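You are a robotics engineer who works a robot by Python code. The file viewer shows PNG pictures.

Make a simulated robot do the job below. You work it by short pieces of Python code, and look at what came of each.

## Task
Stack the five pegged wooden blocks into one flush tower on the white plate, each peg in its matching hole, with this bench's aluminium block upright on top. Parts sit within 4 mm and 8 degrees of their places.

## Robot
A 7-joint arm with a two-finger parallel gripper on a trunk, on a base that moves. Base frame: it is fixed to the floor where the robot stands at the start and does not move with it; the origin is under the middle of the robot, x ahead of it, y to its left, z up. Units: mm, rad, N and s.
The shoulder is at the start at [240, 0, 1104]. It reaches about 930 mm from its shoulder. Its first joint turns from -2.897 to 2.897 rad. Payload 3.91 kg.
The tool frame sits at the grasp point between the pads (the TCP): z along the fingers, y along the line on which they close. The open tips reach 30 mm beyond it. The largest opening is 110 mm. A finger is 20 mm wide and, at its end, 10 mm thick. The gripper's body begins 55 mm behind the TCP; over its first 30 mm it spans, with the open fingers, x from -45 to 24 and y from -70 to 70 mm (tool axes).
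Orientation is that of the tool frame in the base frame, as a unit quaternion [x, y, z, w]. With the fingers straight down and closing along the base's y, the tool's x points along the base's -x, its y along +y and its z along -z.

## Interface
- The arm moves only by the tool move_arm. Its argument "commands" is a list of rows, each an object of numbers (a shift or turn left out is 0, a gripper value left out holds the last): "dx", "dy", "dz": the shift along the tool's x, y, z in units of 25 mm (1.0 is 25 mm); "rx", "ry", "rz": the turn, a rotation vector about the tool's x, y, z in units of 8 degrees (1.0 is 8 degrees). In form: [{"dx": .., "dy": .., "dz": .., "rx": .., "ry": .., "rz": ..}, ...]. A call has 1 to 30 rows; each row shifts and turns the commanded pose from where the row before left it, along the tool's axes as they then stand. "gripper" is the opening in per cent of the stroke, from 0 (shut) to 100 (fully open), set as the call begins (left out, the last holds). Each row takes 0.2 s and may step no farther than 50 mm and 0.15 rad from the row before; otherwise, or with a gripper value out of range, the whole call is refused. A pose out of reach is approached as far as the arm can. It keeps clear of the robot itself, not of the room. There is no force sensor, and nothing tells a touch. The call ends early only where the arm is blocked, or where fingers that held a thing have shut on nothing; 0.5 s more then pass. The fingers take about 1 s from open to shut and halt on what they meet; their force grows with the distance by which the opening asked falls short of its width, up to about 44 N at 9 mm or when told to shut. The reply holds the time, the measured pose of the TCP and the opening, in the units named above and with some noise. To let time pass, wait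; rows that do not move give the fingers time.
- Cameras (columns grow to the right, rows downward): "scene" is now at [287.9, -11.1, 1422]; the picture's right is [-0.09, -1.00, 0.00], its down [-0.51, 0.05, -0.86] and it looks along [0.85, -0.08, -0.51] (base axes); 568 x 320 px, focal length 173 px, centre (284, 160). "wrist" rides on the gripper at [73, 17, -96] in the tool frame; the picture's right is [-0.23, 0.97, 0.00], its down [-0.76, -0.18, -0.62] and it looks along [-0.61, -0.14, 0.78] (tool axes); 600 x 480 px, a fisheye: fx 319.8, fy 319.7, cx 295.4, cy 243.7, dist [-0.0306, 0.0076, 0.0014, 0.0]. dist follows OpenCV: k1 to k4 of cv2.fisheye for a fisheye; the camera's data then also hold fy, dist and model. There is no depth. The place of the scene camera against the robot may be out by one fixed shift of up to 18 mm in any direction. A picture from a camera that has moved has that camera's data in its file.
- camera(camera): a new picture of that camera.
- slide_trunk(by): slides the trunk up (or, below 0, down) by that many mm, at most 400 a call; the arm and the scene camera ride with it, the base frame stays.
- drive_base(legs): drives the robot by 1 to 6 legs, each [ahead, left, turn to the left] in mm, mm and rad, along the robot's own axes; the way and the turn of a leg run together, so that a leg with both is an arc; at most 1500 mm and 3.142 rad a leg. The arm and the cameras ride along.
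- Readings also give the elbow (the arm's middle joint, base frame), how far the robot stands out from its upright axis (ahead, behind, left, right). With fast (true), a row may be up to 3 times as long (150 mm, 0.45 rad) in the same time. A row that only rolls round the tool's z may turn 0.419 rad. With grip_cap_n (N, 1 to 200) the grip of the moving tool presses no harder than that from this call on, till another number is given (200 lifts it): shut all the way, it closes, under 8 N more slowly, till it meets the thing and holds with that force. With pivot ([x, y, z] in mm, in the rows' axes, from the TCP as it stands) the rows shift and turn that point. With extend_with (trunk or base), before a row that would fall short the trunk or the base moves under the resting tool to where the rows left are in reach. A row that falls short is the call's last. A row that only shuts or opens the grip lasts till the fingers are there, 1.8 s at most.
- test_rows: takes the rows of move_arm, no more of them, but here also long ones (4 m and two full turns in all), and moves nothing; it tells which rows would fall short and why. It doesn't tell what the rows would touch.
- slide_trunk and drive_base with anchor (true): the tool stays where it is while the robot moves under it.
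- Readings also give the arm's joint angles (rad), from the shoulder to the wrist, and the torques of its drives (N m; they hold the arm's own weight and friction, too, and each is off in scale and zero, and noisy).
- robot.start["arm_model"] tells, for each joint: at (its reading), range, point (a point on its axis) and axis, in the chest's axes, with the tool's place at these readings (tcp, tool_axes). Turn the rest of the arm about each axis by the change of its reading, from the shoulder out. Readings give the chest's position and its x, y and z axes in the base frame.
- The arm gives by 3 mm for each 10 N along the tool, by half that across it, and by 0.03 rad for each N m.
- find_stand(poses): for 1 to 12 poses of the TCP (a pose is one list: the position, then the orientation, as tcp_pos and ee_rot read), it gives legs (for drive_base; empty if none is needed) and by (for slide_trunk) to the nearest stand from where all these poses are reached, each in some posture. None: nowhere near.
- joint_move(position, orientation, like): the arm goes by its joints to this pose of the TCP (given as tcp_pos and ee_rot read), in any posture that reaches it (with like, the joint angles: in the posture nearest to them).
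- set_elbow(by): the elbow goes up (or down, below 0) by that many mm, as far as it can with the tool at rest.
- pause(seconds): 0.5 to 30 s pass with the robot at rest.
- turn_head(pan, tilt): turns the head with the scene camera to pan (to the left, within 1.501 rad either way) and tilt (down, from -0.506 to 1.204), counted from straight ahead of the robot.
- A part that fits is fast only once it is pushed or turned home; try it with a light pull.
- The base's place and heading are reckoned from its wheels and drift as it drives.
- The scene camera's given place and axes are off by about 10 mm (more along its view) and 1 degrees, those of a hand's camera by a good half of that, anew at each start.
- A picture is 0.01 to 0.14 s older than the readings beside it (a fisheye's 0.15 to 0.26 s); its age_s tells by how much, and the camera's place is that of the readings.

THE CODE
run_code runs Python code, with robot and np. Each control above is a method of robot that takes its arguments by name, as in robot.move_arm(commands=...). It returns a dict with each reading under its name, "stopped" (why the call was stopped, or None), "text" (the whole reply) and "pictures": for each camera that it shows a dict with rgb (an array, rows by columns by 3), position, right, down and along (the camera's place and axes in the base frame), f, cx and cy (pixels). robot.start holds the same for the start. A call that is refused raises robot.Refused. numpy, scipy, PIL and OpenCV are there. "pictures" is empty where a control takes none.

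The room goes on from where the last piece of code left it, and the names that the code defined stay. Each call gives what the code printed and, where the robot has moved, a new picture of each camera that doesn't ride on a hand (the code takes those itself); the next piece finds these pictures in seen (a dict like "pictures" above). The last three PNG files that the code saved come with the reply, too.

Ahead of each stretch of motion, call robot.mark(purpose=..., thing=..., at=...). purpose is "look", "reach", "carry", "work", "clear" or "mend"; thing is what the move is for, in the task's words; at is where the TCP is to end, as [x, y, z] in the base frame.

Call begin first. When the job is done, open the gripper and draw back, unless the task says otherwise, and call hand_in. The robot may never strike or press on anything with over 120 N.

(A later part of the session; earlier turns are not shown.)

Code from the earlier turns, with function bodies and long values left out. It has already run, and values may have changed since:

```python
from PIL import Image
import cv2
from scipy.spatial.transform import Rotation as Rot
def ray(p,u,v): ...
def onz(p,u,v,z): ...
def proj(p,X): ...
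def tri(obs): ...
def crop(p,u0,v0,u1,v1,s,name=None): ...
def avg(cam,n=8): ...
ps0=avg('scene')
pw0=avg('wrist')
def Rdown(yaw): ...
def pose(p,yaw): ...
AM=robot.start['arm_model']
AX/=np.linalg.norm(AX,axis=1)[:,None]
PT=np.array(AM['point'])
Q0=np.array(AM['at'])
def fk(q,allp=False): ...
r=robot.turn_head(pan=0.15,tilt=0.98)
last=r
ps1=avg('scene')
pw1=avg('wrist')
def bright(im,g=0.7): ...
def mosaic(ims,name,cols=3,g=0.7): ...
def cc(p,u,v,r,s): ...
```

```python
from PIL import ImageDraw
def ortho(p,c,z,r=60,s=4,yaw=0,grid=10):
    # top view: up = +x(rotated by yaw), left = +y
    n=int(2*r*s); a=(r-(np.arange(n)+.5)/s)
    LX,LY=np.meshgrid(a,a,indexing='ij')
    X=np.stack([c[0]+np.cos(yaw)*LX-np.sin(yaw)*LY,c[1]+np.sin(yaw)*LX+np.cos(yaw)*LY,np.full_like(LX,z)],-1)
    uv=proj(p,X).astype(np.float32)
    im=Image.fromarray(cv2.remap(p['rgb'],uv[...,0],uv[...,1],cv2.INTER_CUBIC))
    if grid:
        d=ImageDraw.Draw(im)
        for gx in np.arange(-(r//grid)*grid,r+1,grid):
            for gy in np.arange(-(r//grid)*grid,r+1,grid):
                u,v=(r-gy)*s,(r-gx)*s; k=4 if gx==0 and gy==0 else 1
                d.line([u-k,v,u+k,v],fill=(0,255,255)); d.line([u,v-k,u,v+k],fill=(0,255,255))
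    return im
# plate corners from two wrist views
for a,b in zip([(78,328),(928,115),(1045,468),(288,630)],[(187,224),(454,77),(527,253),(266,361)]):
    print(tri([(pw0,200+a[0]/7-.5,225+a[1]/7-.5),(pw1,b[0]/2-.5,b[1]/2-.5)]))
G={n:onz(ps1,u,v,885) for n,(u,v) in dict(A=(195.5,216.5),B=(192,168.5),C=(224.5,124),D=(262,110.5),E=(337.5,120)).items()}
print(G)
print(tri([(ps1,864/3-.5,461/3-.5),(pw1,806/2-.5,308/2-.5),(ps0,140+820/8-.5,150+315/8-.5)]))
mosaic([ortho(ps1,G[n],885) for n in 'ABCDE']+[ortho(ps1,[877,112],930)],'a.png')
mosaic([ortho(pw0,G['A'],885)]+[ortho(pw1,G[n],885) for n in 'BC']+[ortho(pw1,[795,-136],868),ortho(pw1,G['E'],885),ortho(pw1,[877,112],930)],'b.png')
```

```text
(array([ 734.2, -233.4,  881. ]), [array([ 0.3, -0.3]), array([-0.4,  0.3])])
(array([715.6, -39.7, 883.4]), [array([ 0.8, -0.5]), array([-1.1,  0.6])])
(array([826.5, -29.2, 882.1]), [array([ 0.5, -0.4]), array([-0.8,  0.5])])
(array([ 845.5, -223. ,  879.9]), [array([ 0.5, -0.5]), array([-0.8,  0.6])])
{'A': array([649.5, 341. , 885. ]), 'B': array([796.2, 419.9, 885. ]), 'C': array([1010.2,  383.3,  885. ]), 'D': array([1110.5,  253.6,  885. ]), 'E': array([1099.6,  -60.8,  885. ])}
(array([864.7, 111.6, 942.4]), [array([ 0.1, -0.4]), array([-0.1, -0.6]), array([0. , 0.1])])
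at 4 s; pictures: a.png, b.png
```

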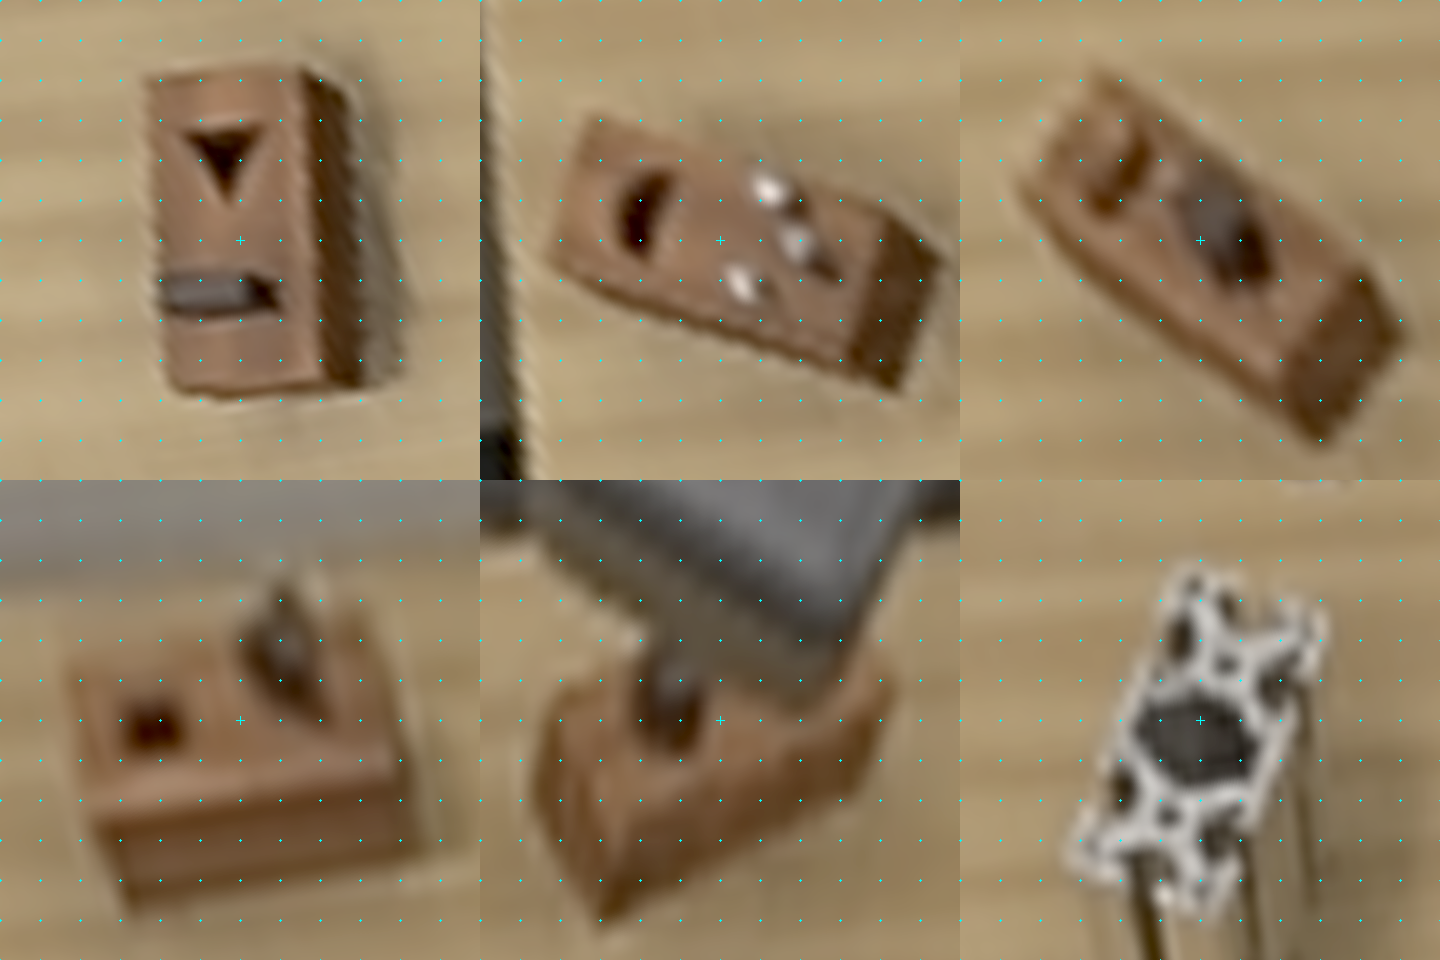

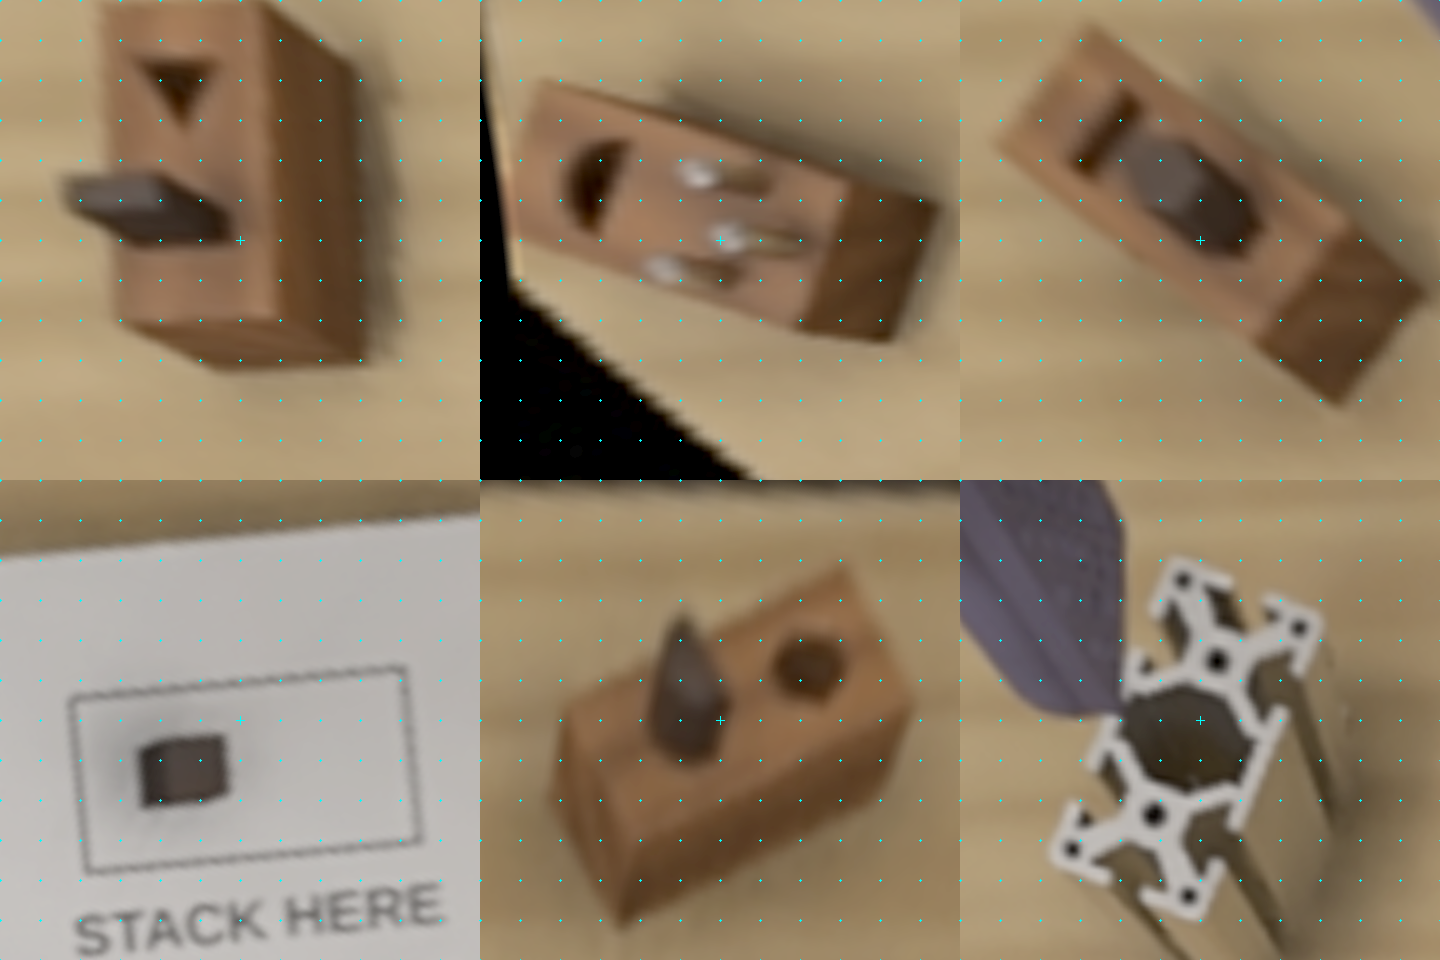

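```python
print('far edge',np.array([onz(ps1,u/3,v/3,870) for u,v in [(617,312),(760,316),(1250,327),(1448,332)]]))
print('wall/floor',onz(ps1,565/3,385/3,0),onz(ps1,580/3,380/3,0),onz(pw1,1175/2,570/2,0),onz(pw1,1195/2,410/2,0),onz(ps0,470/3,590/3,0))
mosaic([crop(ps1,150,90,230,170,8),crop(ps0,120,160,200,240,8),crop(pw1,520,170,600,250,8),crop(pw0,520,220,600,300,8)],'a.png',cols=2)
```

```text
far edge [[1132.9  519.1  870. ]
 [1155.7  304.8  870. ]
 [1237.8 -410.1  870. ]
 [1268.9 -691.2  870. ]]
wall/floor [1721.9 1306.8    0. ] [1753.8 1263.9    0. ] [2709.2 2162.5    0. ] [1823.6 1824.     0. ] [1953.7 1339.4    0. ]
at 4 s; pictures: a.png
```

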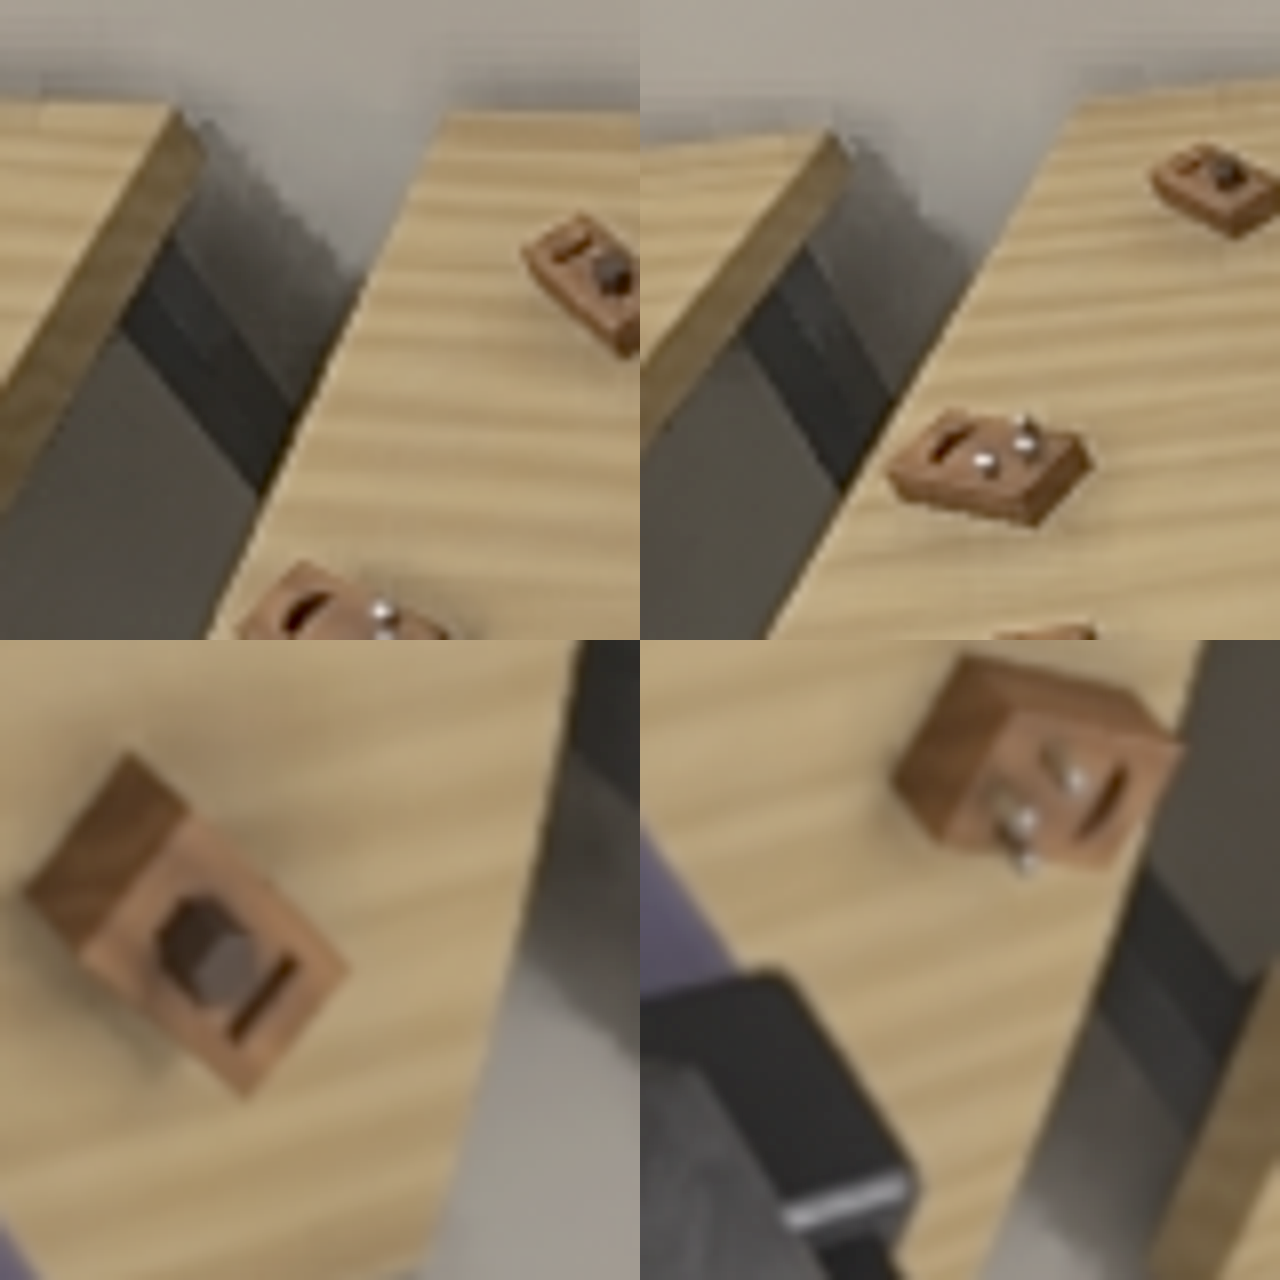

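```python
from scipy.ndimage import gaussian_filter, map_coordinates
nw=np.array([np.cos(0.112),np.sin(0.112),0]); tw=np.array([-nw[1],nw[0],0])
def wallim(p,d):
    T,Z=np.meshgrid(np.arange(950,50,-3.),np.arange(1230,900,-3.))
    X=d*nw+T[...,None]*tw+Z[...,None]*np.array([0,0,1.]); uv=proj(p,X)
    g=p['rgb'].astype(float).mean(2)
    return map_coordinates(g,[uv[...,1],uv[...,0]],order=1,mode='nearest')
for d in range(1150,1330,10):
    a=wallim(ps0,d); b=wallim(ps1,d); o=[]
    for s1,s2 in ((1.5,5),(3,10)):
        A=(gaussian_filter(a,s1)-gaussian_filter(a,s2))[8:-20,30:-30]; B=(gaussian_filter(b,s1)-gaussian_filter(b,s2))[8:-20,30:-30]
        o.append(round(np.corrcoef(A.ravel(),B.ravel())[0,1],3))
    print(d,o)
print('edge d',onz(ps1,760/3,316/3,870)@nw,'D',onz(ps1,262,110.5,895)@nw)
a=wallim(ps0,1220); b=wallim(ps1,1220)
M=np.vstack([a-gaussian_filter(a,15),b-gaussian_filter(b,15)])*20+128
Image.fromarray(np.clip(M,0,255).astype(np.uint8)).resize((1200,880)).save('a.png')
```

```text
1150 [np.float64(0.553), np.float64(0.842)]
1160 [np.float64(0.611), np.float64(0.826)]
1170 [np.float64(0.662), np.float64(0.832)]
1180 [np.float64(0.701), np.float64(0.855)]
1190 [np.float64(0.725), np.float64(0.873)]
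1200 [np.float64(0.738), np.float64(0.881)]
1210 [np.float64(0.741), np.float64(0.883)]
1220 [np.float64(0.736), np.float64(0.881)]
1230 [np.float64(0.723), np.float64(0.874)]
1240 [np.float64(0.705), np.float64(0.865)]
1250 [np.float64(0.683), np.float64(0.853)]
1260 [np.float64(0.664), np.float64(0.842)]
1270 [np.float64(0.639), np.float64(0.829)]
1280 [np.float64(0.617), np.float64(0.814)]
1290 [np.float64(0.598), np.float64(0.801)]
1300 [np.float64(0.576), np.float64(0.79)]
1310 [np.float64(0.556), np.float64(0.777)]
1320 [np.float64(0.541), np.float64(0.765)]
edge d 1182.495906108748 D 1120.0621622126673
at 4 s; pictures: a.png
```

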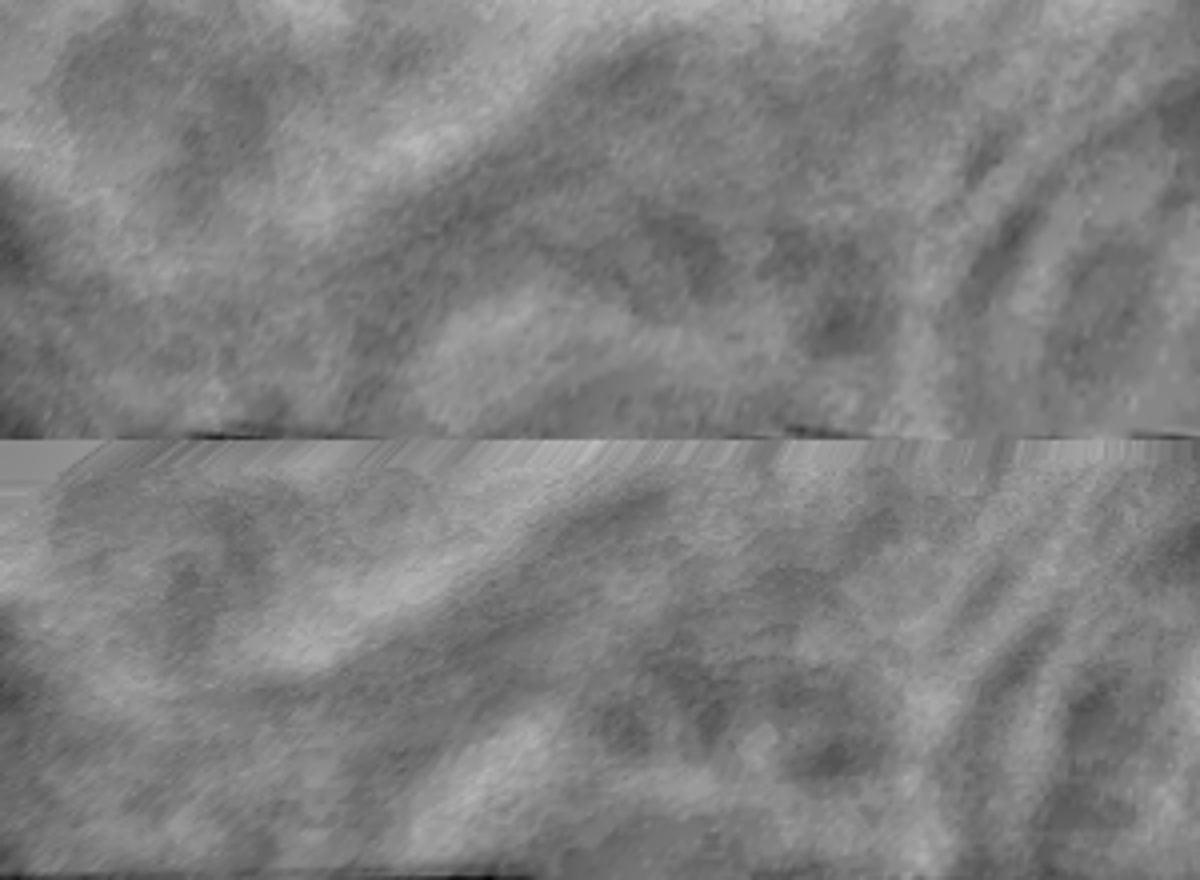

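```python
np.set_printoptions(precision=2,suppress=True)
def camR(p):
    M=np.stack([p['right'],p['down'],p['along']],1); U,_,Vt=np.linalg.svd(M); return U@Vt
a_=np.arctan2(0.2287,0.9734); b_=np.arctan2(0.6238,0.7817)
MR=np.stack([[-np.sin(a_),np.cos(a_),0],[-np.cos(b_)*np.cos(a_),-np.cos(b_)*np.sin(a_),-np.sin(b_)],[-np.sin(b_)*np.cos(a_),-np.sin(b_)*np.sin(a_),np.cos(b_)]],1)
MT=np.array([73.0,17.15,-96.0])
def tool_of(p):
    R=camR(p)@MR.T; return np.array(p['position'])-R@MT,R
for p in (pw0,pw1):
    t,R=tool_of(p); print(t,(Rot.from_matrix(R)*Rdown(0).inv()).as_rotvec()*1000)
ims=[robot.camera(camera='wrist')['pictures']['wrist'] for i in range(6)]
print([i['position'] for i in ims]); print([i['along']*1000 for i in ims]); print(np.std([i['rgb'].astype(float) for i in ims],0).mean())
def cur(): return np.array(last['tcp_pos'],float),Rot.from_quat(last['ee_rot'])
def bez(P,n=400):
    P=[np.array(p,float) for p in P]; t=np.linspace(0,1,n)[:,None]; Q=[np.tile(p,(n,1)) for p in P]
    while len(Q)>1: Q=[(1-t)*Q[i]+t*Q[i+1] for i in range(len(Q)-1)]
    return Q[0]
def mkrows(p0,R0,ctrl,R1,vmax=42,wmax=0.135,rot=(0,1),nmin=1):
    C=bez([p0]+list(ctrl)); s=np.r_[0,np.cumsum(np.linalg.norm(np.diff(C,axis=0),axis=1))]; L=s[-1]+1e-9
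    w=(R1*R0.inv()).as_rotvec()
    for n in range(nmin,31):
        k=np.arange(n)+.5; v=np.minimum(1,np.minimum(k+.3,n-k+.1)/2.5); f=np.r_[0,np.cumsum(v)/v.sum()]
        g=np.clip((f-rot[0])/(rot[1]-rot[0]),0,1)
        if np.diff(f).max()*L<=vmax and np.diff(g).max()*np.linalg.norm(w)<=wmax: break
    P=np.stack([np.interp(f*L,s,C[:,j]) for j in range(3)],1); Rs=[Rot.from_rotvec(w*x)*R0 for x in g]
    rows=[]
    for i in range(n):
        d=Rs[i].inv().apply(P[i+1]-P[i])/25; r=np.degrees((Rs[i].inv()*Rs[i+1]).as_rotvec())/8
        rows.append(dict(zip(['dx','dy','dz','rx','ry','rz'],map(float,np.r_[d,r]))))
    return rows,P
def rep(r):
    R=Rot.from_quat(r['ee_rot']); e=(R*Rdown(0).inv()).as_euler('ZYX',degrees=True)
    print('t',r['clock'],'stopped',r['stopped'],'tcp',r['tcp_pos'],'yaw,pitch,roll',e,'w',r['width'],'\n q',list(r['joint angles']),'tau',list(r['joint torques']),'elbow',r['elbow'],'chest',r['chest position'])
def go(ctrl,R1,gripper=None,start=None,extra={},**kw):
    global last
    p0,R0=start if start is not None else cur()
    rows,P=mkrows(p0,R0,ctrl,R1,**kw); a=dict(commands=rows,**extra)
    if gripper is not None: a['gripper']=gripper
    last=robot.move_arm(**a); rep(last); return last
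p0,R0=cur()
rows,P=mkrows(p0,R0,[[1060,230,1110],[1090,249,1000]],Rdown(np.radians(8)))
print(P); print(robot.test_rows(commands=rows)['text'])
```

```text
[ 510.1   -45.24 1137.7 ] [ 0.16 -0.05 -0.04]
[ 800.77   16.04 1138.01] [-1.51  0.2  -0.9 ]
[array([ 727.8,   33.4, 1234. ]), array([ 727.8,   33.4, 1234. ]), array([ 727.8,   33.4, 1234. ]), array([ 727.8,   33.4, 1234. ]), array([ 727.8,   33.4, 1234. ]), array([ 727.8,   33.4, 1234. ])]
[array([ 606.9, -144.4, -781.5]), array([ 606.9, -144.4, -781.5]), array([ 606.9, -144.4, -781.5]), array([ 606.9, -144.4, -781.5]), array([ 606.9, -144.4, -781.5]), array([ 606.9, -144.4, -781.5])]
4.701103781800767
[[ 799.9    16.3  1138.1 ]
 [ 810.17   24.74 1136.95]
 [ 833.27   43.69 1134.03]
 [ 865.3    69.94 1129.13]
 [ 897.25   96.04 1123.06]
 [ 929.04  121.95 1115.54]
 [ 960.59  147.55 1106.19]
 [ 991.71  172.67 1094.4 ]
 [1022.01  196.95 1079.25]
 [1050.65  219.58 1059.18]
 [1075.42  238.62 1031.77]
 [1086.99  247.   1009.33]
 [1090.    249.   1000.  ]]
every row is in reach
at 4 s; pictures: scene
```

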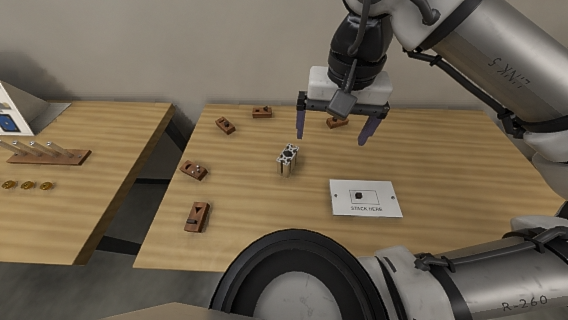

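```python
robot.mark(purpose='reach',thing='wooden block with the square hole',at=[1098,250,905])
go([[1060,230,1110],[1090,249,990]],Rdown(np.radians(8)))
pw2=avg('wrist',12); print(tool_of(pw2)[0])
crop(pw2,0,0,600,480,2,'a.png')
```

```text
t 6.8 stopped None tcp [1089.9, 248.6, 988.8] yaw,pitch,roll [7.57 0.11 0.12] w 109.9 
 q [0.38, 1.765, -1.564, 1.388, -1.377, 1.613, -2.267] tau [-1.09, 17.78, 8.85, -0.61, -0.09, 0.12, 0.09] elbow [871.5, -36.2, 1172.0] chest [429.1, 61.8, 1103.5]
[1090.02  247.58  989.76]
at 7 s; pictures: scene, a.png
```

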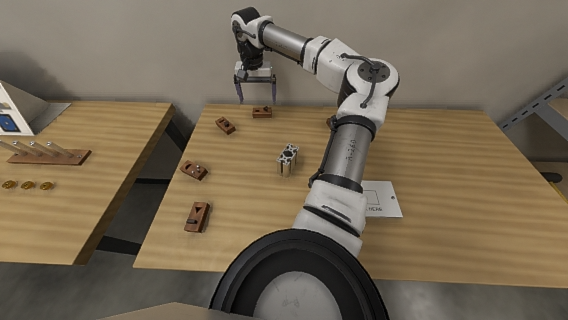

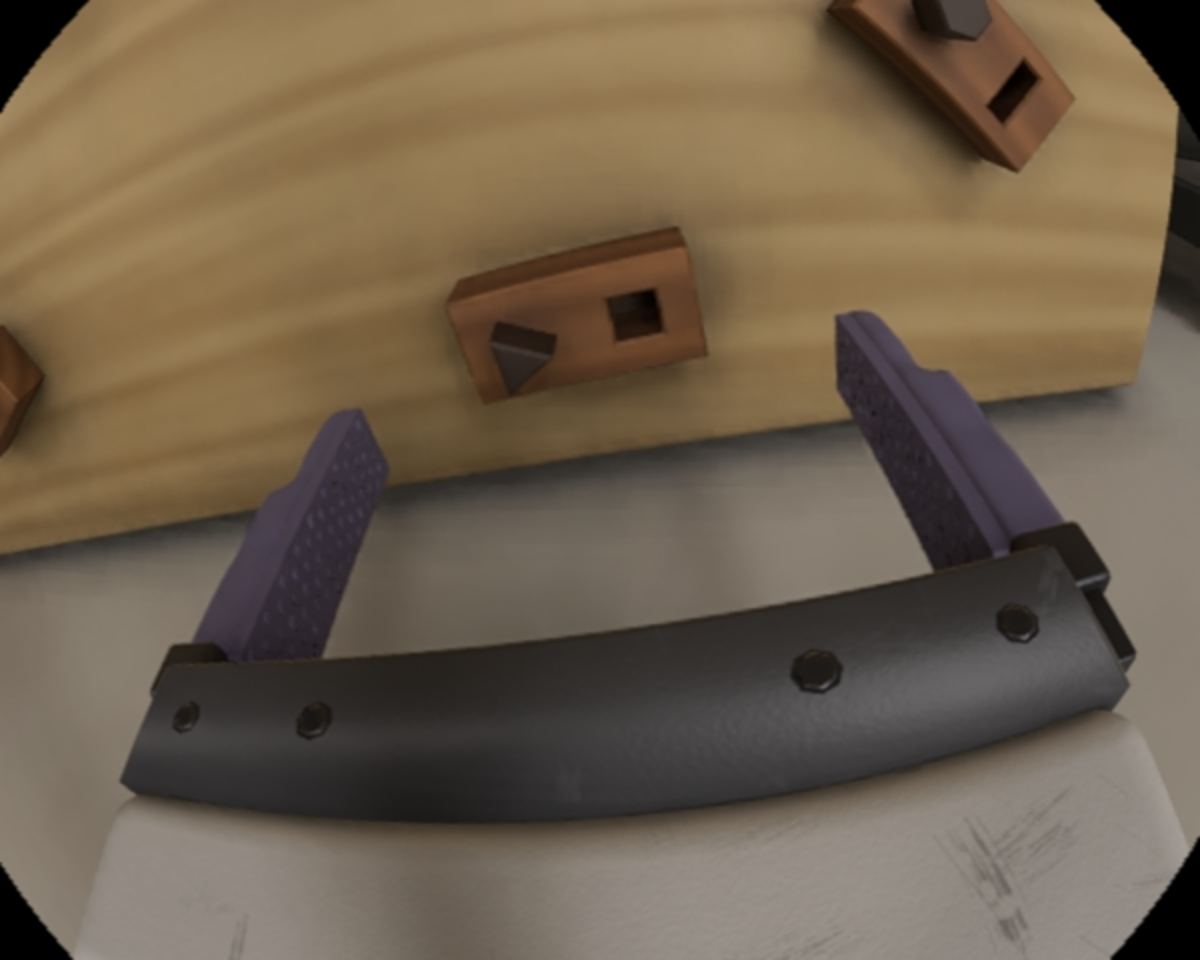

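```python
bright(crop(pw2,215,105,365,210,8)).save('a.png')
mosaic([crop(pw2,90,195,210,335,6),crop(pw2,410,150,540,290,6)],'b.png',cols=2,g=0.6)
bright(crop(pw2,405,0,545,95,8)).save('c.png')
ptool=dict(pw2); ptool.update(position=MT,right=MR[:,0],down=MR[:,1],along=MR[:,2])
def ony(p,u,v,y):
    d=ray(p,u,v); o=np.array(p['position']); return o+d*(y-o[1])/d[1]
for u,v,y in [(359,409,-55),(389,468,-55),(320,657,-55),(243,660,-55),(836,317,55),(838,387,55),(934,571,55),(996,557,55)]:
    print(ony(ptool,u/2-.5,v/2-.5,y))
```

```text
[ 11.76 -55.    30.15]
[ -6.93 -55.    30.57]
[ -6.99 -55.   -29.42]
[ 11.03 -55.   -43.95]
[15.03 55.   20.26]
[-2.24 55.   20.65]
[ -4.45  55.   -33.49]
[ 14.08  55.   -48.67]
at 7 s; pictures: a.png, b.png, c.png
```

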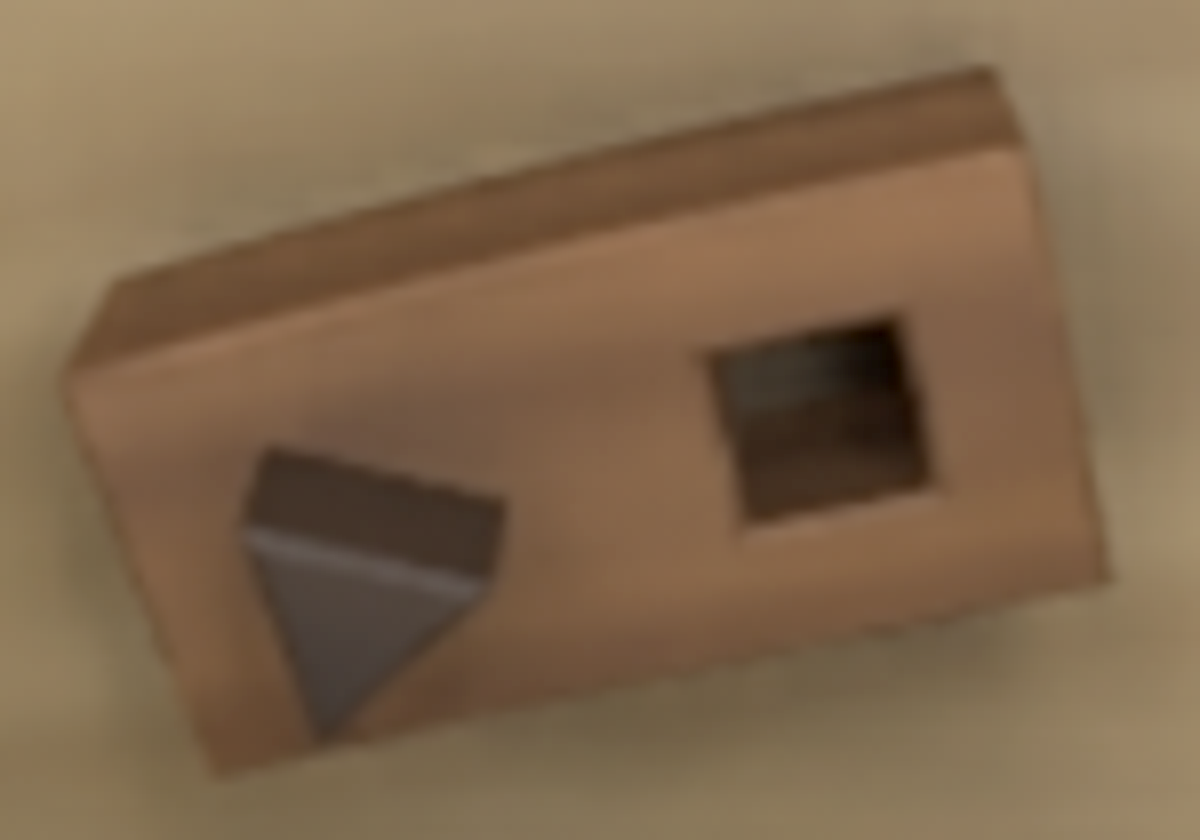

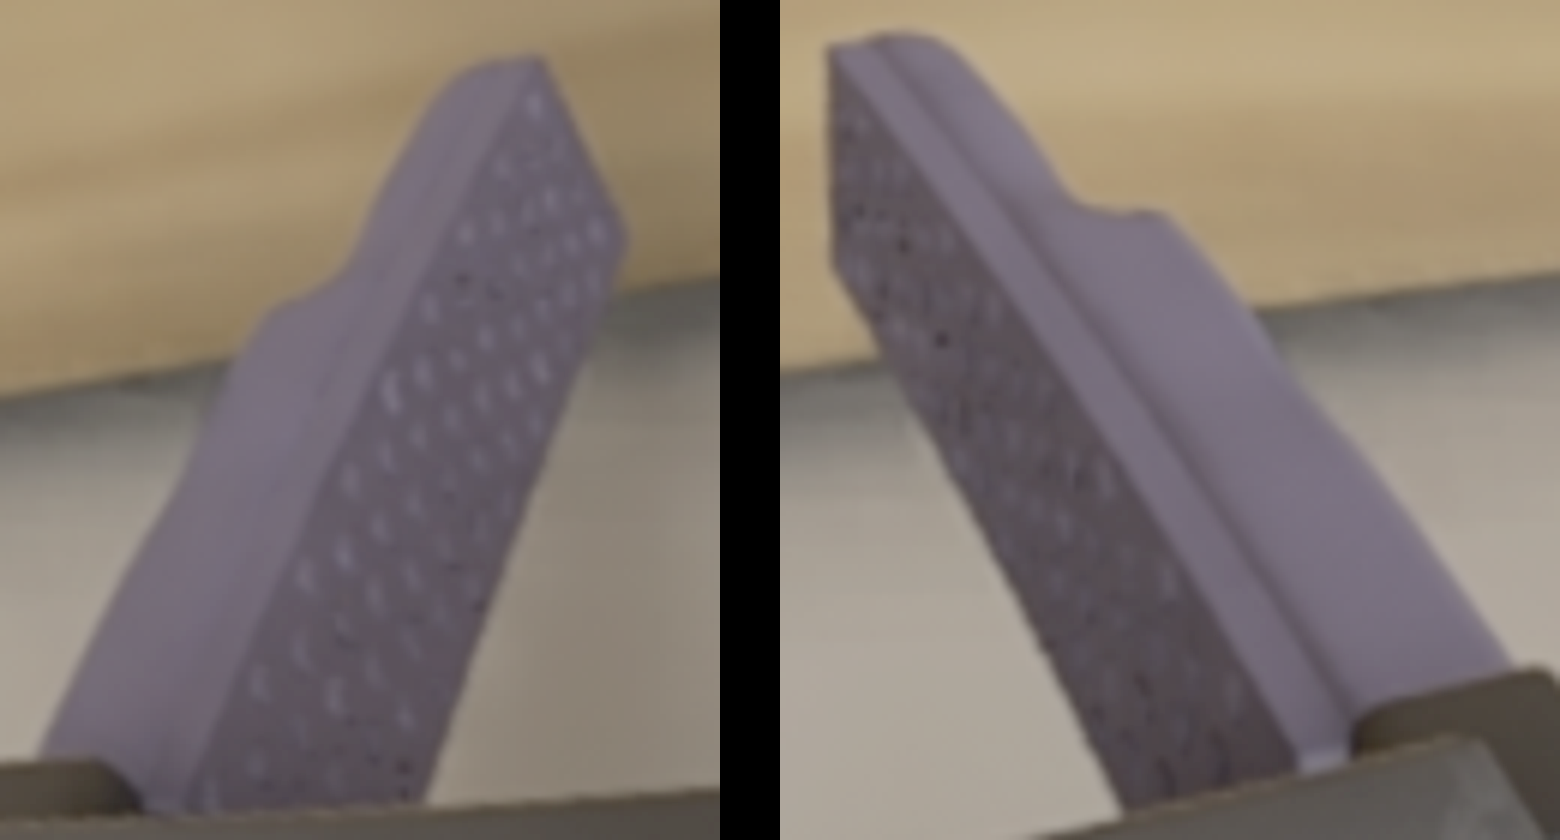

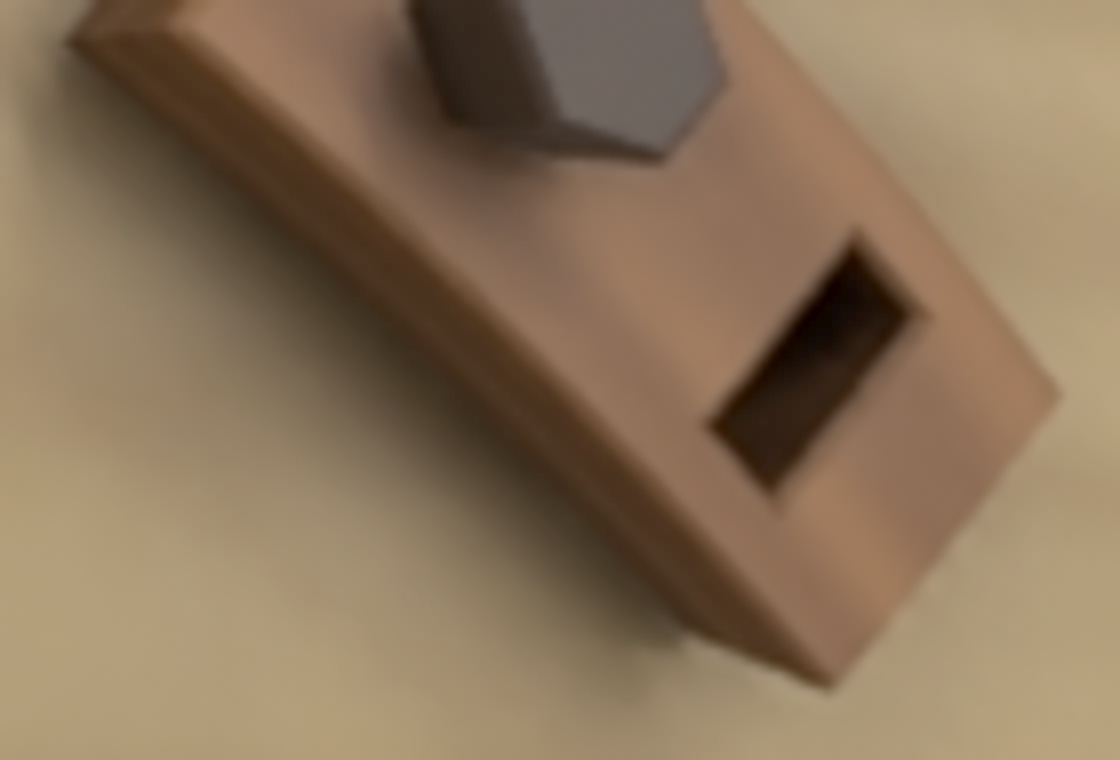

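```python
from scipy.optimize import least_squares
def mkcam(base,t,R):
    p=dict(base); p.update(position=t,right=R[:,0],down=R[:,1],along=R[:,2]); return p
def rv(v): return cv2.Rodrigues(np.asarray(v,float))[0]
def Rz(a): return np.array([[np.cos(a),-np.sin(a),0],[np.sin(a),np.cos(a),0],[0,0,1]])
PAR={}; SIG={}; MU={}
def addpar(n,v,s): PAR[n]=np.array(v,float); MU[n]=np.array(v,float); SIG[n]=np.ones(len(v))*s
addpar('cam',[0]*6,[5,5,5,10,10,10]); addpar('zt',[870],50); addpar('dim',[76,38,25],10); addpar('pad',[10,30],[1,.3])
addpar('pdim',[195,112,6,84,44],[20,20,3,10,10])
for n,v in dict(A=[648,340,4],B=[790,415,72],C=[1005,378,52],D=[1100,249,98],E=[1090,-60,-62],P=[783,-132,95.5],L=[865,112,-22]).items(): addpar(n,v,50)
VIEW={}
def addview(n,p,r=None,s=(.5,1.)):
    t,R=tool_of(p)
    if r is not None: t=(t+np.array(r['tcp_pos']))/2
    VIEW[n]=dict(p=p,t=t,R=R,r=r); addpar('v'+n,[0]*6,[s[0]]*3+[s[1]]*3)
addview('0',pw0,robot.start); SIG['v0']=np.array([3,3,.5,1,1,3.]); addview('1',pw1,r); addview('2',pw2,last)
def toolcam(P,p=None): return mkcam(p or pw2,MT+P['cam'][:3],rv(P['cam'][3:]/1000)@MR)
def vtool(P,n):
    V=VIEW[n]; return V['t']+P['v'+n][:3], rv(P['v'+n][3:]/1000)@V['R']
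def vcam(P,n):
    t,R=vtool(P,n); return mkcam(VIEW[n]['p'],t+R@(MT+P['cam'][:3]),R@rv(P['cam'][3:]/1000)@MR)
def bpt(P,o,c):
    d=P['dim']; return Rz(np.radians(P[o][2]))@(np.array(c)*[d[0]/2,d[1]/2,d[2]])+[P[o][0],P[o][1],P['zt'][0]]
def ppt(P,c,inner=False):
    d=P['pdim']; e=d[3:5] if inner else d[:2]; return Rz(np.radians(P['P'][2]))@(np.array(c)*[e[0]/2,e[1]/2,d[2]])+[P['P'][0],P['P'][1],P['zt'][0]]
def px(u0,v0,s,u,v): return np.array([u0+u/s-.5,v0+v/s-.5])
OB=[]
for c,uv in [((-1,1,1),(60,378)),((1,1,1),(1030,145)),((1,-1,1),(1113,582)),((-1,-1,1),(215,780)),((-1,1,0),(117,280)),((1,1,0),(995,62))]: OB.append(('2','D',c,px(215,105,8,*uv)))
for c,uv in [((1,-1,1),(833,692)),((1,1,1),(1063,395)),((-1,-1,1),(175,28)),((-1,-1,0),(66,40))]: OB.append(('2','C',c,px(405,0,8,*uv)))
for c,uv in [((1,-1,1),(303,422)),((1,1,1),(410,290)),((-1,-1,1),(133,270)),((-1,1,1),(248,130)),((-1,-1,0),(78,212)),((-1,1,0),(185,68))]: OB.append(('1','C',c,px(513,175,8,*uv)))
for c,uv in [((-1,-1,0),(315,75)),((1,-1,1),(26,320)),((1,1,1),(155,418)),((-1,1,1),(447,255)),((1,-1,0),(35,250))]: OB.append(('1','E',c,px(261,260,8,*uv)))
for c,uv in [((-1,1,0),(165,55)),((-1,-1,0),(114,245)),((-1,-1,1),(198,282)),((-1,1,1),(255,85)),((1,-1,1),(440,432))]: OB.append(('1','B',c,px(540,48,8,*uv)))
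for c,uv in [((-1,-1,1),(322,190)),((-1,1,1),(445,172)),((1,1,1),(390,515)),((1,-1,1),(268,547)),((1,-1,0),(203,487)),((-1,-1,0),(250,140)),((-1,1,0),(375,120))]: OB.append(('0','A',c,px(520,130,8,*uv)))
for c,uv in [((-1,1,0),(325,732)),((-1,-1,0),(250,858)),((-1,-1,1),(302,925)),((1,1,1),(545,825))]: OB.append(('0','B',c,px(520,130,8,*uv)))
for c,a,b in zip([(-1,1,1),(1,1,1),(1,-1,1),(-1,-1,1)],[(78,328),(928,115),(1045,468),(288,630)],[(187,224),(454,77),(527,253),(266,361)]):
    OB.append(('0','P',c,px(200,225,7,*a))); OB.append(('1','P',c,px(0,0,2,*b)))
for c,a,b in zip([(-1,1,1),(1,1,1),(1,-1,1),(-1,-1,1)],[(368,385),(708,300),(765,435),(443,500)],[(274,231),(384,174),(413,237),(303,287)]):
    OB.append(('0','Pi',c,px(200,225,7,*a))); OB.append(('1','Pi',c,px(0,0,2,*b)))
def res_pad(P):
    c=toolcam(P); w,z=P['pad']; o=[]
    for X,uv in [((w,-55,z),(180.0,203.7)),((-w,-55,z),(194.7,234.2)),((w,55,z),(417.2,157.2)),((-w,55,z),(418.0,193.8))]: o+=list((proj(c,X)-uv)/.5)
    for x,y,uv in [(-w,-55,(160.8,327.8)),(w,-55,(120.5,329.5)),(-w,55,(466.5,284.2)),(w,55,(495.5,274.5))]: o.append((ony(c,*uv,y)[0]-x)/.3)
    return np.array(o)
def res_pts(P):
    C={n:vcam(P,n) for n in set(o[0] for o in OB)}
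    return np.concatenate([(proj(C[v],ppt(P,c,o=='Pi') if o[0]=='P' else bpt(P,o,c))-uv)/.6 for v,o,c,uv in OB])
def solve(names,fns,show=True):
    sz=np.cumsum([0]+[len(PAR[n]) for n in names])
    def un(x):
        P=dict(PAR); P.update({n:x[sz[i]:sz[i+1]] for i,n in enumerate(names)}); return P
    mu=np.concatenate([MU[n] for n in names]); sg=np.concatenate([SIG[n] for n in names])
    def F(x):
        P=un(x); r=np.concatenate([f(P) for f in fns]); r=np.sign(r)*np.sqrt(4*np.log1p(r*r/4))
        return np.r_[r,(x-mu)/sg]
    x0=np.concatenate([PAR[n] for n in names])
    S=least_squares(lambda d:F(x0+d),np.zeros(len(x0)),method='lm',x_scale=1.0,diff_step=None,max_nfev=60*len(x0))
    PAR.update(un(x0+S.x)); sd=np.sqrt(np.diag(np.linalg.inv(S.jac.T@S.jac)))
    if show:
        for i,n in enumerate(names):
            if show is True or n in show: print(n,PAR[n],'+-',sd[sz[i]:sz[i+1]])
        print('rms',[round(float(np.sqrt(np.mean(f(PAR)**2))),2) for f in fns])
solve(['cam','pad'],[res_pad])
solve([n for n in PAR if n!='L'],[res_pad,res_pts])
```

```text
cam [-2.32 -1.74  3.13  6.31 -5.67 -8.74] +- [0.34 0.51 0.56 2.65 3.55 3.07]
pad [ 9.4  29.99] +- [0.1 0.3]
rms [0.23]
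cam [-2.39 -1.58  3.12  7.25 -5.2  -7.96] +- [0.22 0.27 0.47 1.57 2.15 1.75]
zt [878.11] +- [1.35]
dim [75.8  37.43 22.69] +- [0.49 0.33 0.45]
pad [ 9.4  29.99] +- [0.1 0.3]
pdim [192.25 109.84   7.    78.99  41.34] +- [1.28 0.91 1.73 0.78 0.72]
A [660.31 330.8    3.61] +- [1.23 1.44 0.72]
B [800.61 405.5   71.41] +- [0.91 1.43 0.63]
C [1008.03  368.38   53.22] +- [0.69 0.92 0.31]
D [1099.61  241.83   99.22] +- [0.84 0.57 0.26]
E [1090.18  -62.09  -61.5 ] +- [1.57 0.94 0.78]
P [ 784.74 -132.02   95.91] +- [0.89 1.21 0.2 ]
v0 [ 2.43  1.24  0.    0.18 -0.01 -1.29] +- [1.63 1.19 0.47 0.94 0.97 2.29]
v1 [-0.09 -0.07  0.07 -0.24  0.04  0.21] +- [0.48 0.47 0.44 0.93 0.97 0.95]
v2 [ 0.02  0.03 -0.07 -0.08 -0.02 -0.06] +- [0.49 0.48 0.48 0.98 0.99 1.  ]
rms [0.26, 0.53]
at 7 s; pictures: none, as the robot has not moved
```

```python
robot.mark(purpose='reach',thing='wooden block with the square hole',at=[1099.6,241.8,913])
go([[1099.6,241.8,960],[1099.6,241.8,913]],Rdown(np.radians(9.2)),gripper=88,nmin=5)
pw3=avg('wrist',12); addview('3',pw3,last); print(tool_of(pw3)[0])
BE=[((-1,1,1),(1,1,1)),((1,1,1),(1,-1,1)),((1,-1,1),(-1,-1,1)),((-1,-1,1),(-1,1,1)),((-1,1,0),(1,1,0)),((1,1,0),(1,-1,0)),((1,-1,0),(-1,-1,0)),((-1,-1,0),(-1,1,0))]+[((a,b,0),(a,b,1)) for a in(-1,1) for b in (-1,1)]
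def overlay(c,segs,box,s,g=0.7,pts=None):
    im=bright(crop(c,*box,s),g); d=ImageDraw.Draw(im)
    for sg in segs:
        a,b=np.array(sg[0]),np.array(sg[1]); col=sg[2] if len(sg)>2 else (0,255,0)
        n=max(2,int(np.linalg.norm(b-a)/1.0)); uv=(proj(c,a+(b-a)*np.linspace(0,1,n)[:,None])+.5-box[:2])*s
        for u,v in uv: d.ellipse([u-.8,v-.8,u+.8,v+.8],fill=col)
    if pts is not None:
        for u,v in (np.array(pts)+.5-box[:2])*s: d.ellipse([u-1.2,v-1.2,u+1.2,v+1.2],fill=(255,0,0))
    return im
overlay(vcam(PAR,'3'),[(bpt(PAR,'D',a),bpt(PAR,'D',b)) for a,b in BE],(150,110,470,330),4).save('a.png')
```

```text
t 8.2 stopped None tcp [1100.2, 241.8, 914.5] yaw,pitch,roll [ 9.52 -0.1  -0.12] w 97.1 
 q [0.384, 1.667, -1.646, 1.391, -1.463, 1.517, -2.309] tau [-1.11, 17.84, 8.65, -0.29, -0.14, 0.13, 0.09] elbow [873.1, -40.5, 1138.0] chest [429.1, 61.8, 1103.5]
[1099.37  242.22  914.64]
at 8 s; pictures: scene, a.png
```

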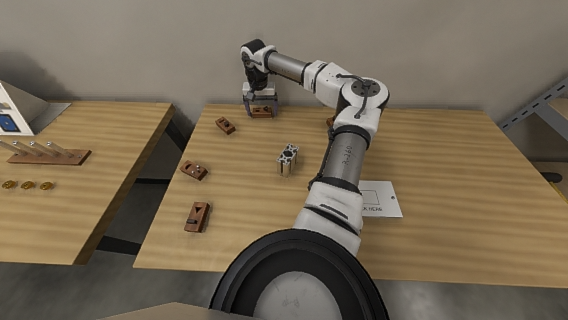

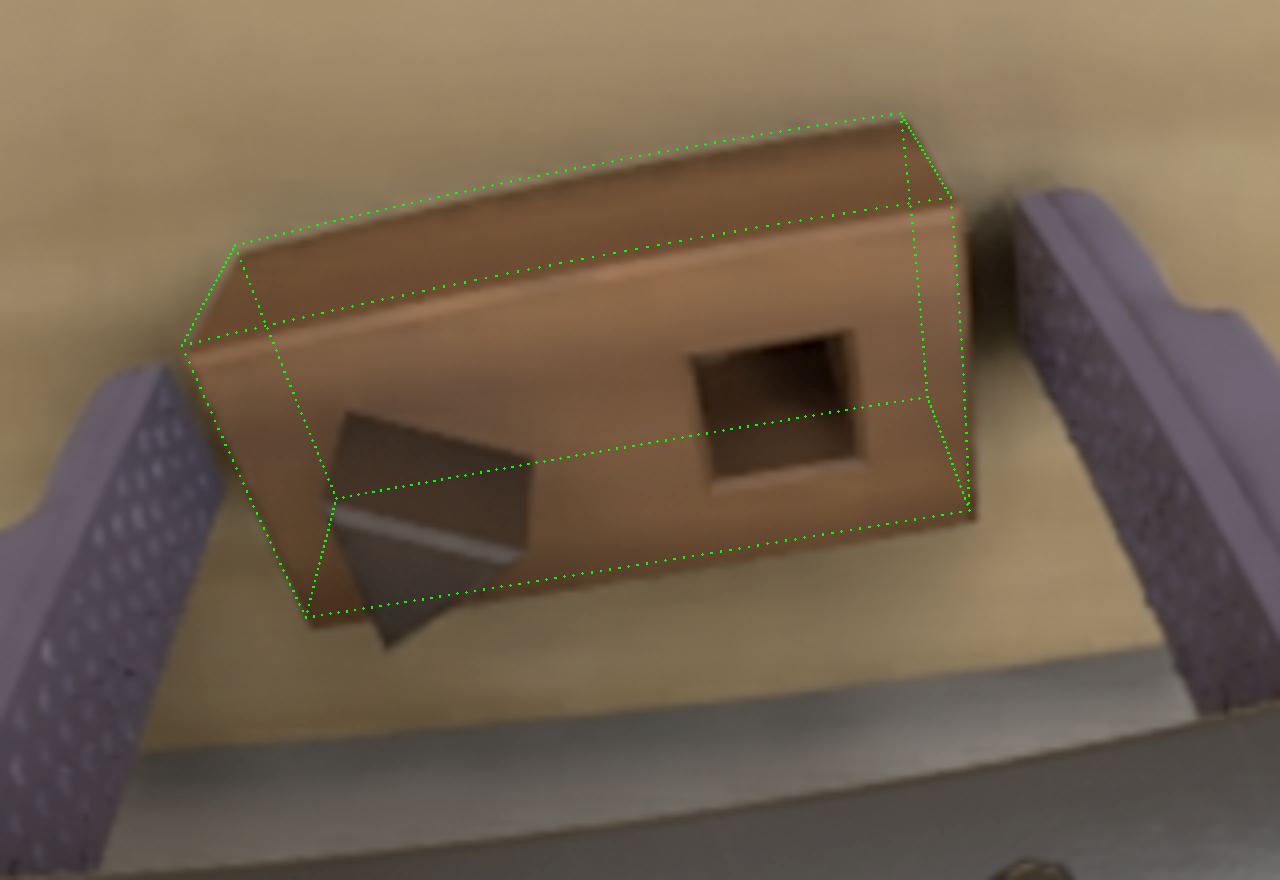

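```python
last=robot.move_arm(commands=[{}],gripper=0,grip_cap_n=30); rep(last)
pw4=avg('wrist',12); addview('4',pw4,last); print(tool_of(pw4)[0])
overlay(vcam(PAR,'4'),[(bpt(PAR,'D',a),bpt(PAR,'D',b)) for a,b in BE],(150,110,470,330),4).save('a.png')
```

```text
t 9.6 stopped None tcp [1100.1, 241.7, 914.5] yaw,pitch,roll [ 9.52 -0.1  -0.12] w 74.9 
 q [0.386, 1.667, -1.646, 1.391, -1.464, 1.517, -2.309] tau [-1.55, 18.17, 8.73, -0.48, -0.05, 0.22, 0.04] elbow [873.1, -40.5, 1138.0] chest [429.2, 61.8, 1103.5]
[1099.29  242.15  914.56]
at 10 s; pictures: scene, a.png
```

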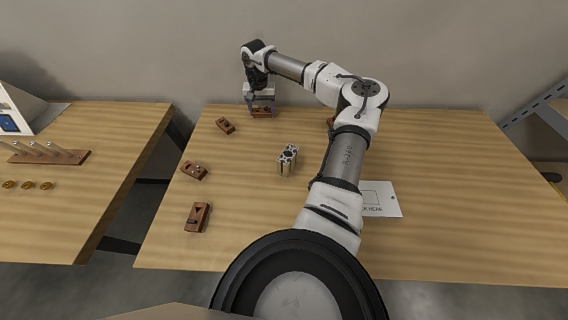

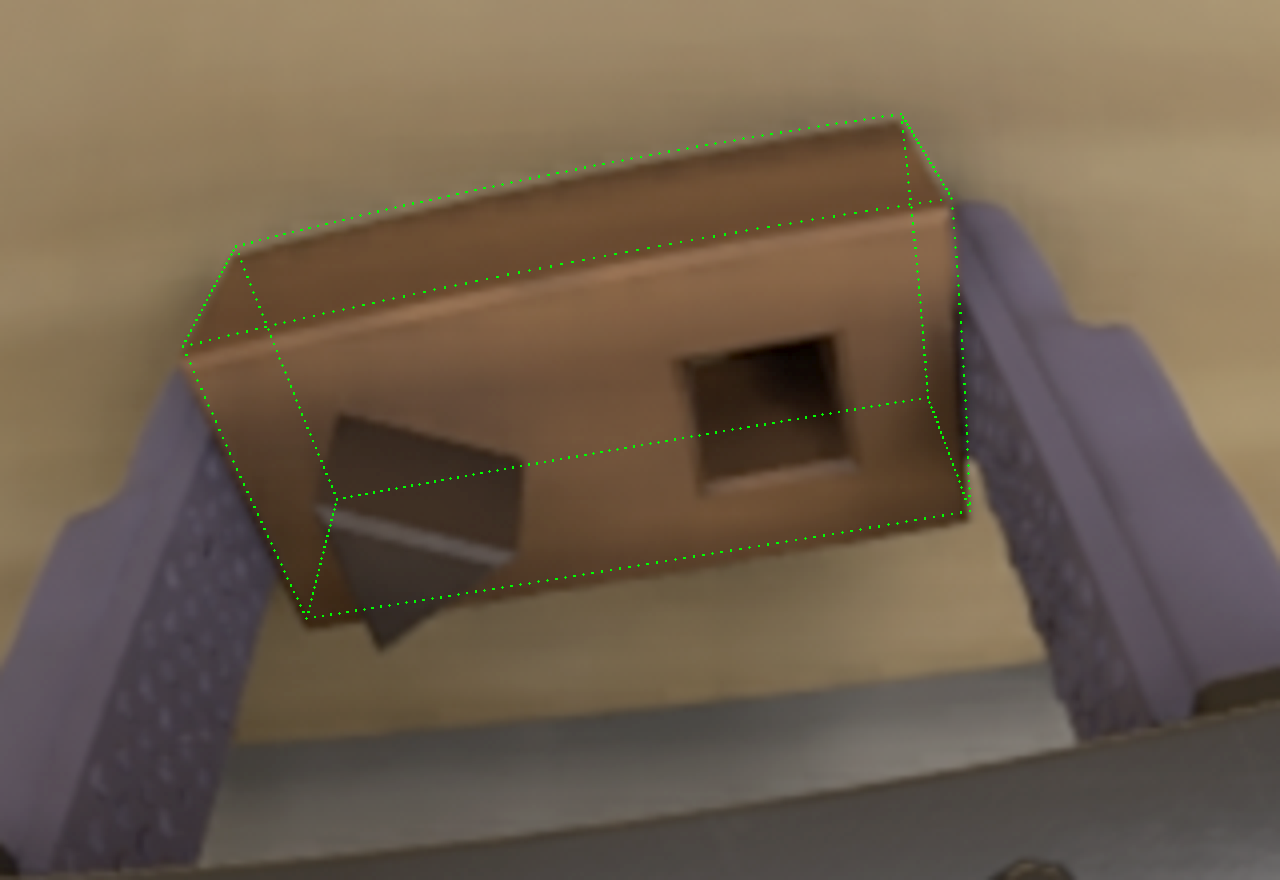

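```python
robot.mark(purpose='carry',thing='wooden block with the square hole',at=[784,-132,921])
ctrl=[[1100,242,1080],[900,0,1080],[808,-129,975]]
p0,R0=cur(); rows,P=mkrows(p0,R0,ctrl,Rdown(np.radians(5.9))); print(P.round()); t=robot.test_rows(commands=rows)['text']; print(t)
if 'every row' in t:
    go(ctrl,Rdown(np.radians(5.9)))
    pw5=avg('wrist',12); addview('5',pw5,last); print(tool_of(pw5)[0])
    PE=[((-1,1,1),(1,1,1)),((1,1,1),(1,-1,1)),((1,-1,1),(-1,-1,1)),((-1,-1,1),(-1,1,1))]
    overlay(vcam(PAR,'5'),[(ppt(PAR,a,i),ppt(PAR,b,i)) for a,b in PE for i in (0,1)],(80,0,480,300),4,g=.9).save('a.png')
```

```text
[[1100.  242.  914.]
 [1100.  241.  927.]
 [1096.  236.  955.]
 [1082.  220.  988.]
 [1063.  196. 1013.]
 [1040.  168. 1030.]
 [1016.  139. 1040.]
 [ 991.  108. 1046.]
 [ 966.   77. 1047.]
 [ 942.   46. 1046.]
 [ 917.   15. 1041.]
 [ 893.  -16. 1033.]
 [ 870.  -46. 1023.]
 [ 847.  -76. 1009.]
 [ 826. -105.  993.]
 [ 813. -122.  980.]
 [ 808. -129.  975.]]
every row is in reach
t 13.3 stopped None tcp [807.4, -130.7, 974.7] yaw,pitch,roll [ 5.96 -0.01  0.11] w 74.9 
 q [1.773, 1.618, -1.349, 2.339, -1.381, 1.695, -2.667] tau [-1.48, 12.1, 7.71, -0.74, 0.03, 0.32, 0.1] elbow [490.2, -297.4, 1125.7] chest [429.2, 61.8, 1103.5]
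[ 807.08 -129.14  975.41]
at 13 s; pictures: scene, a.png
```

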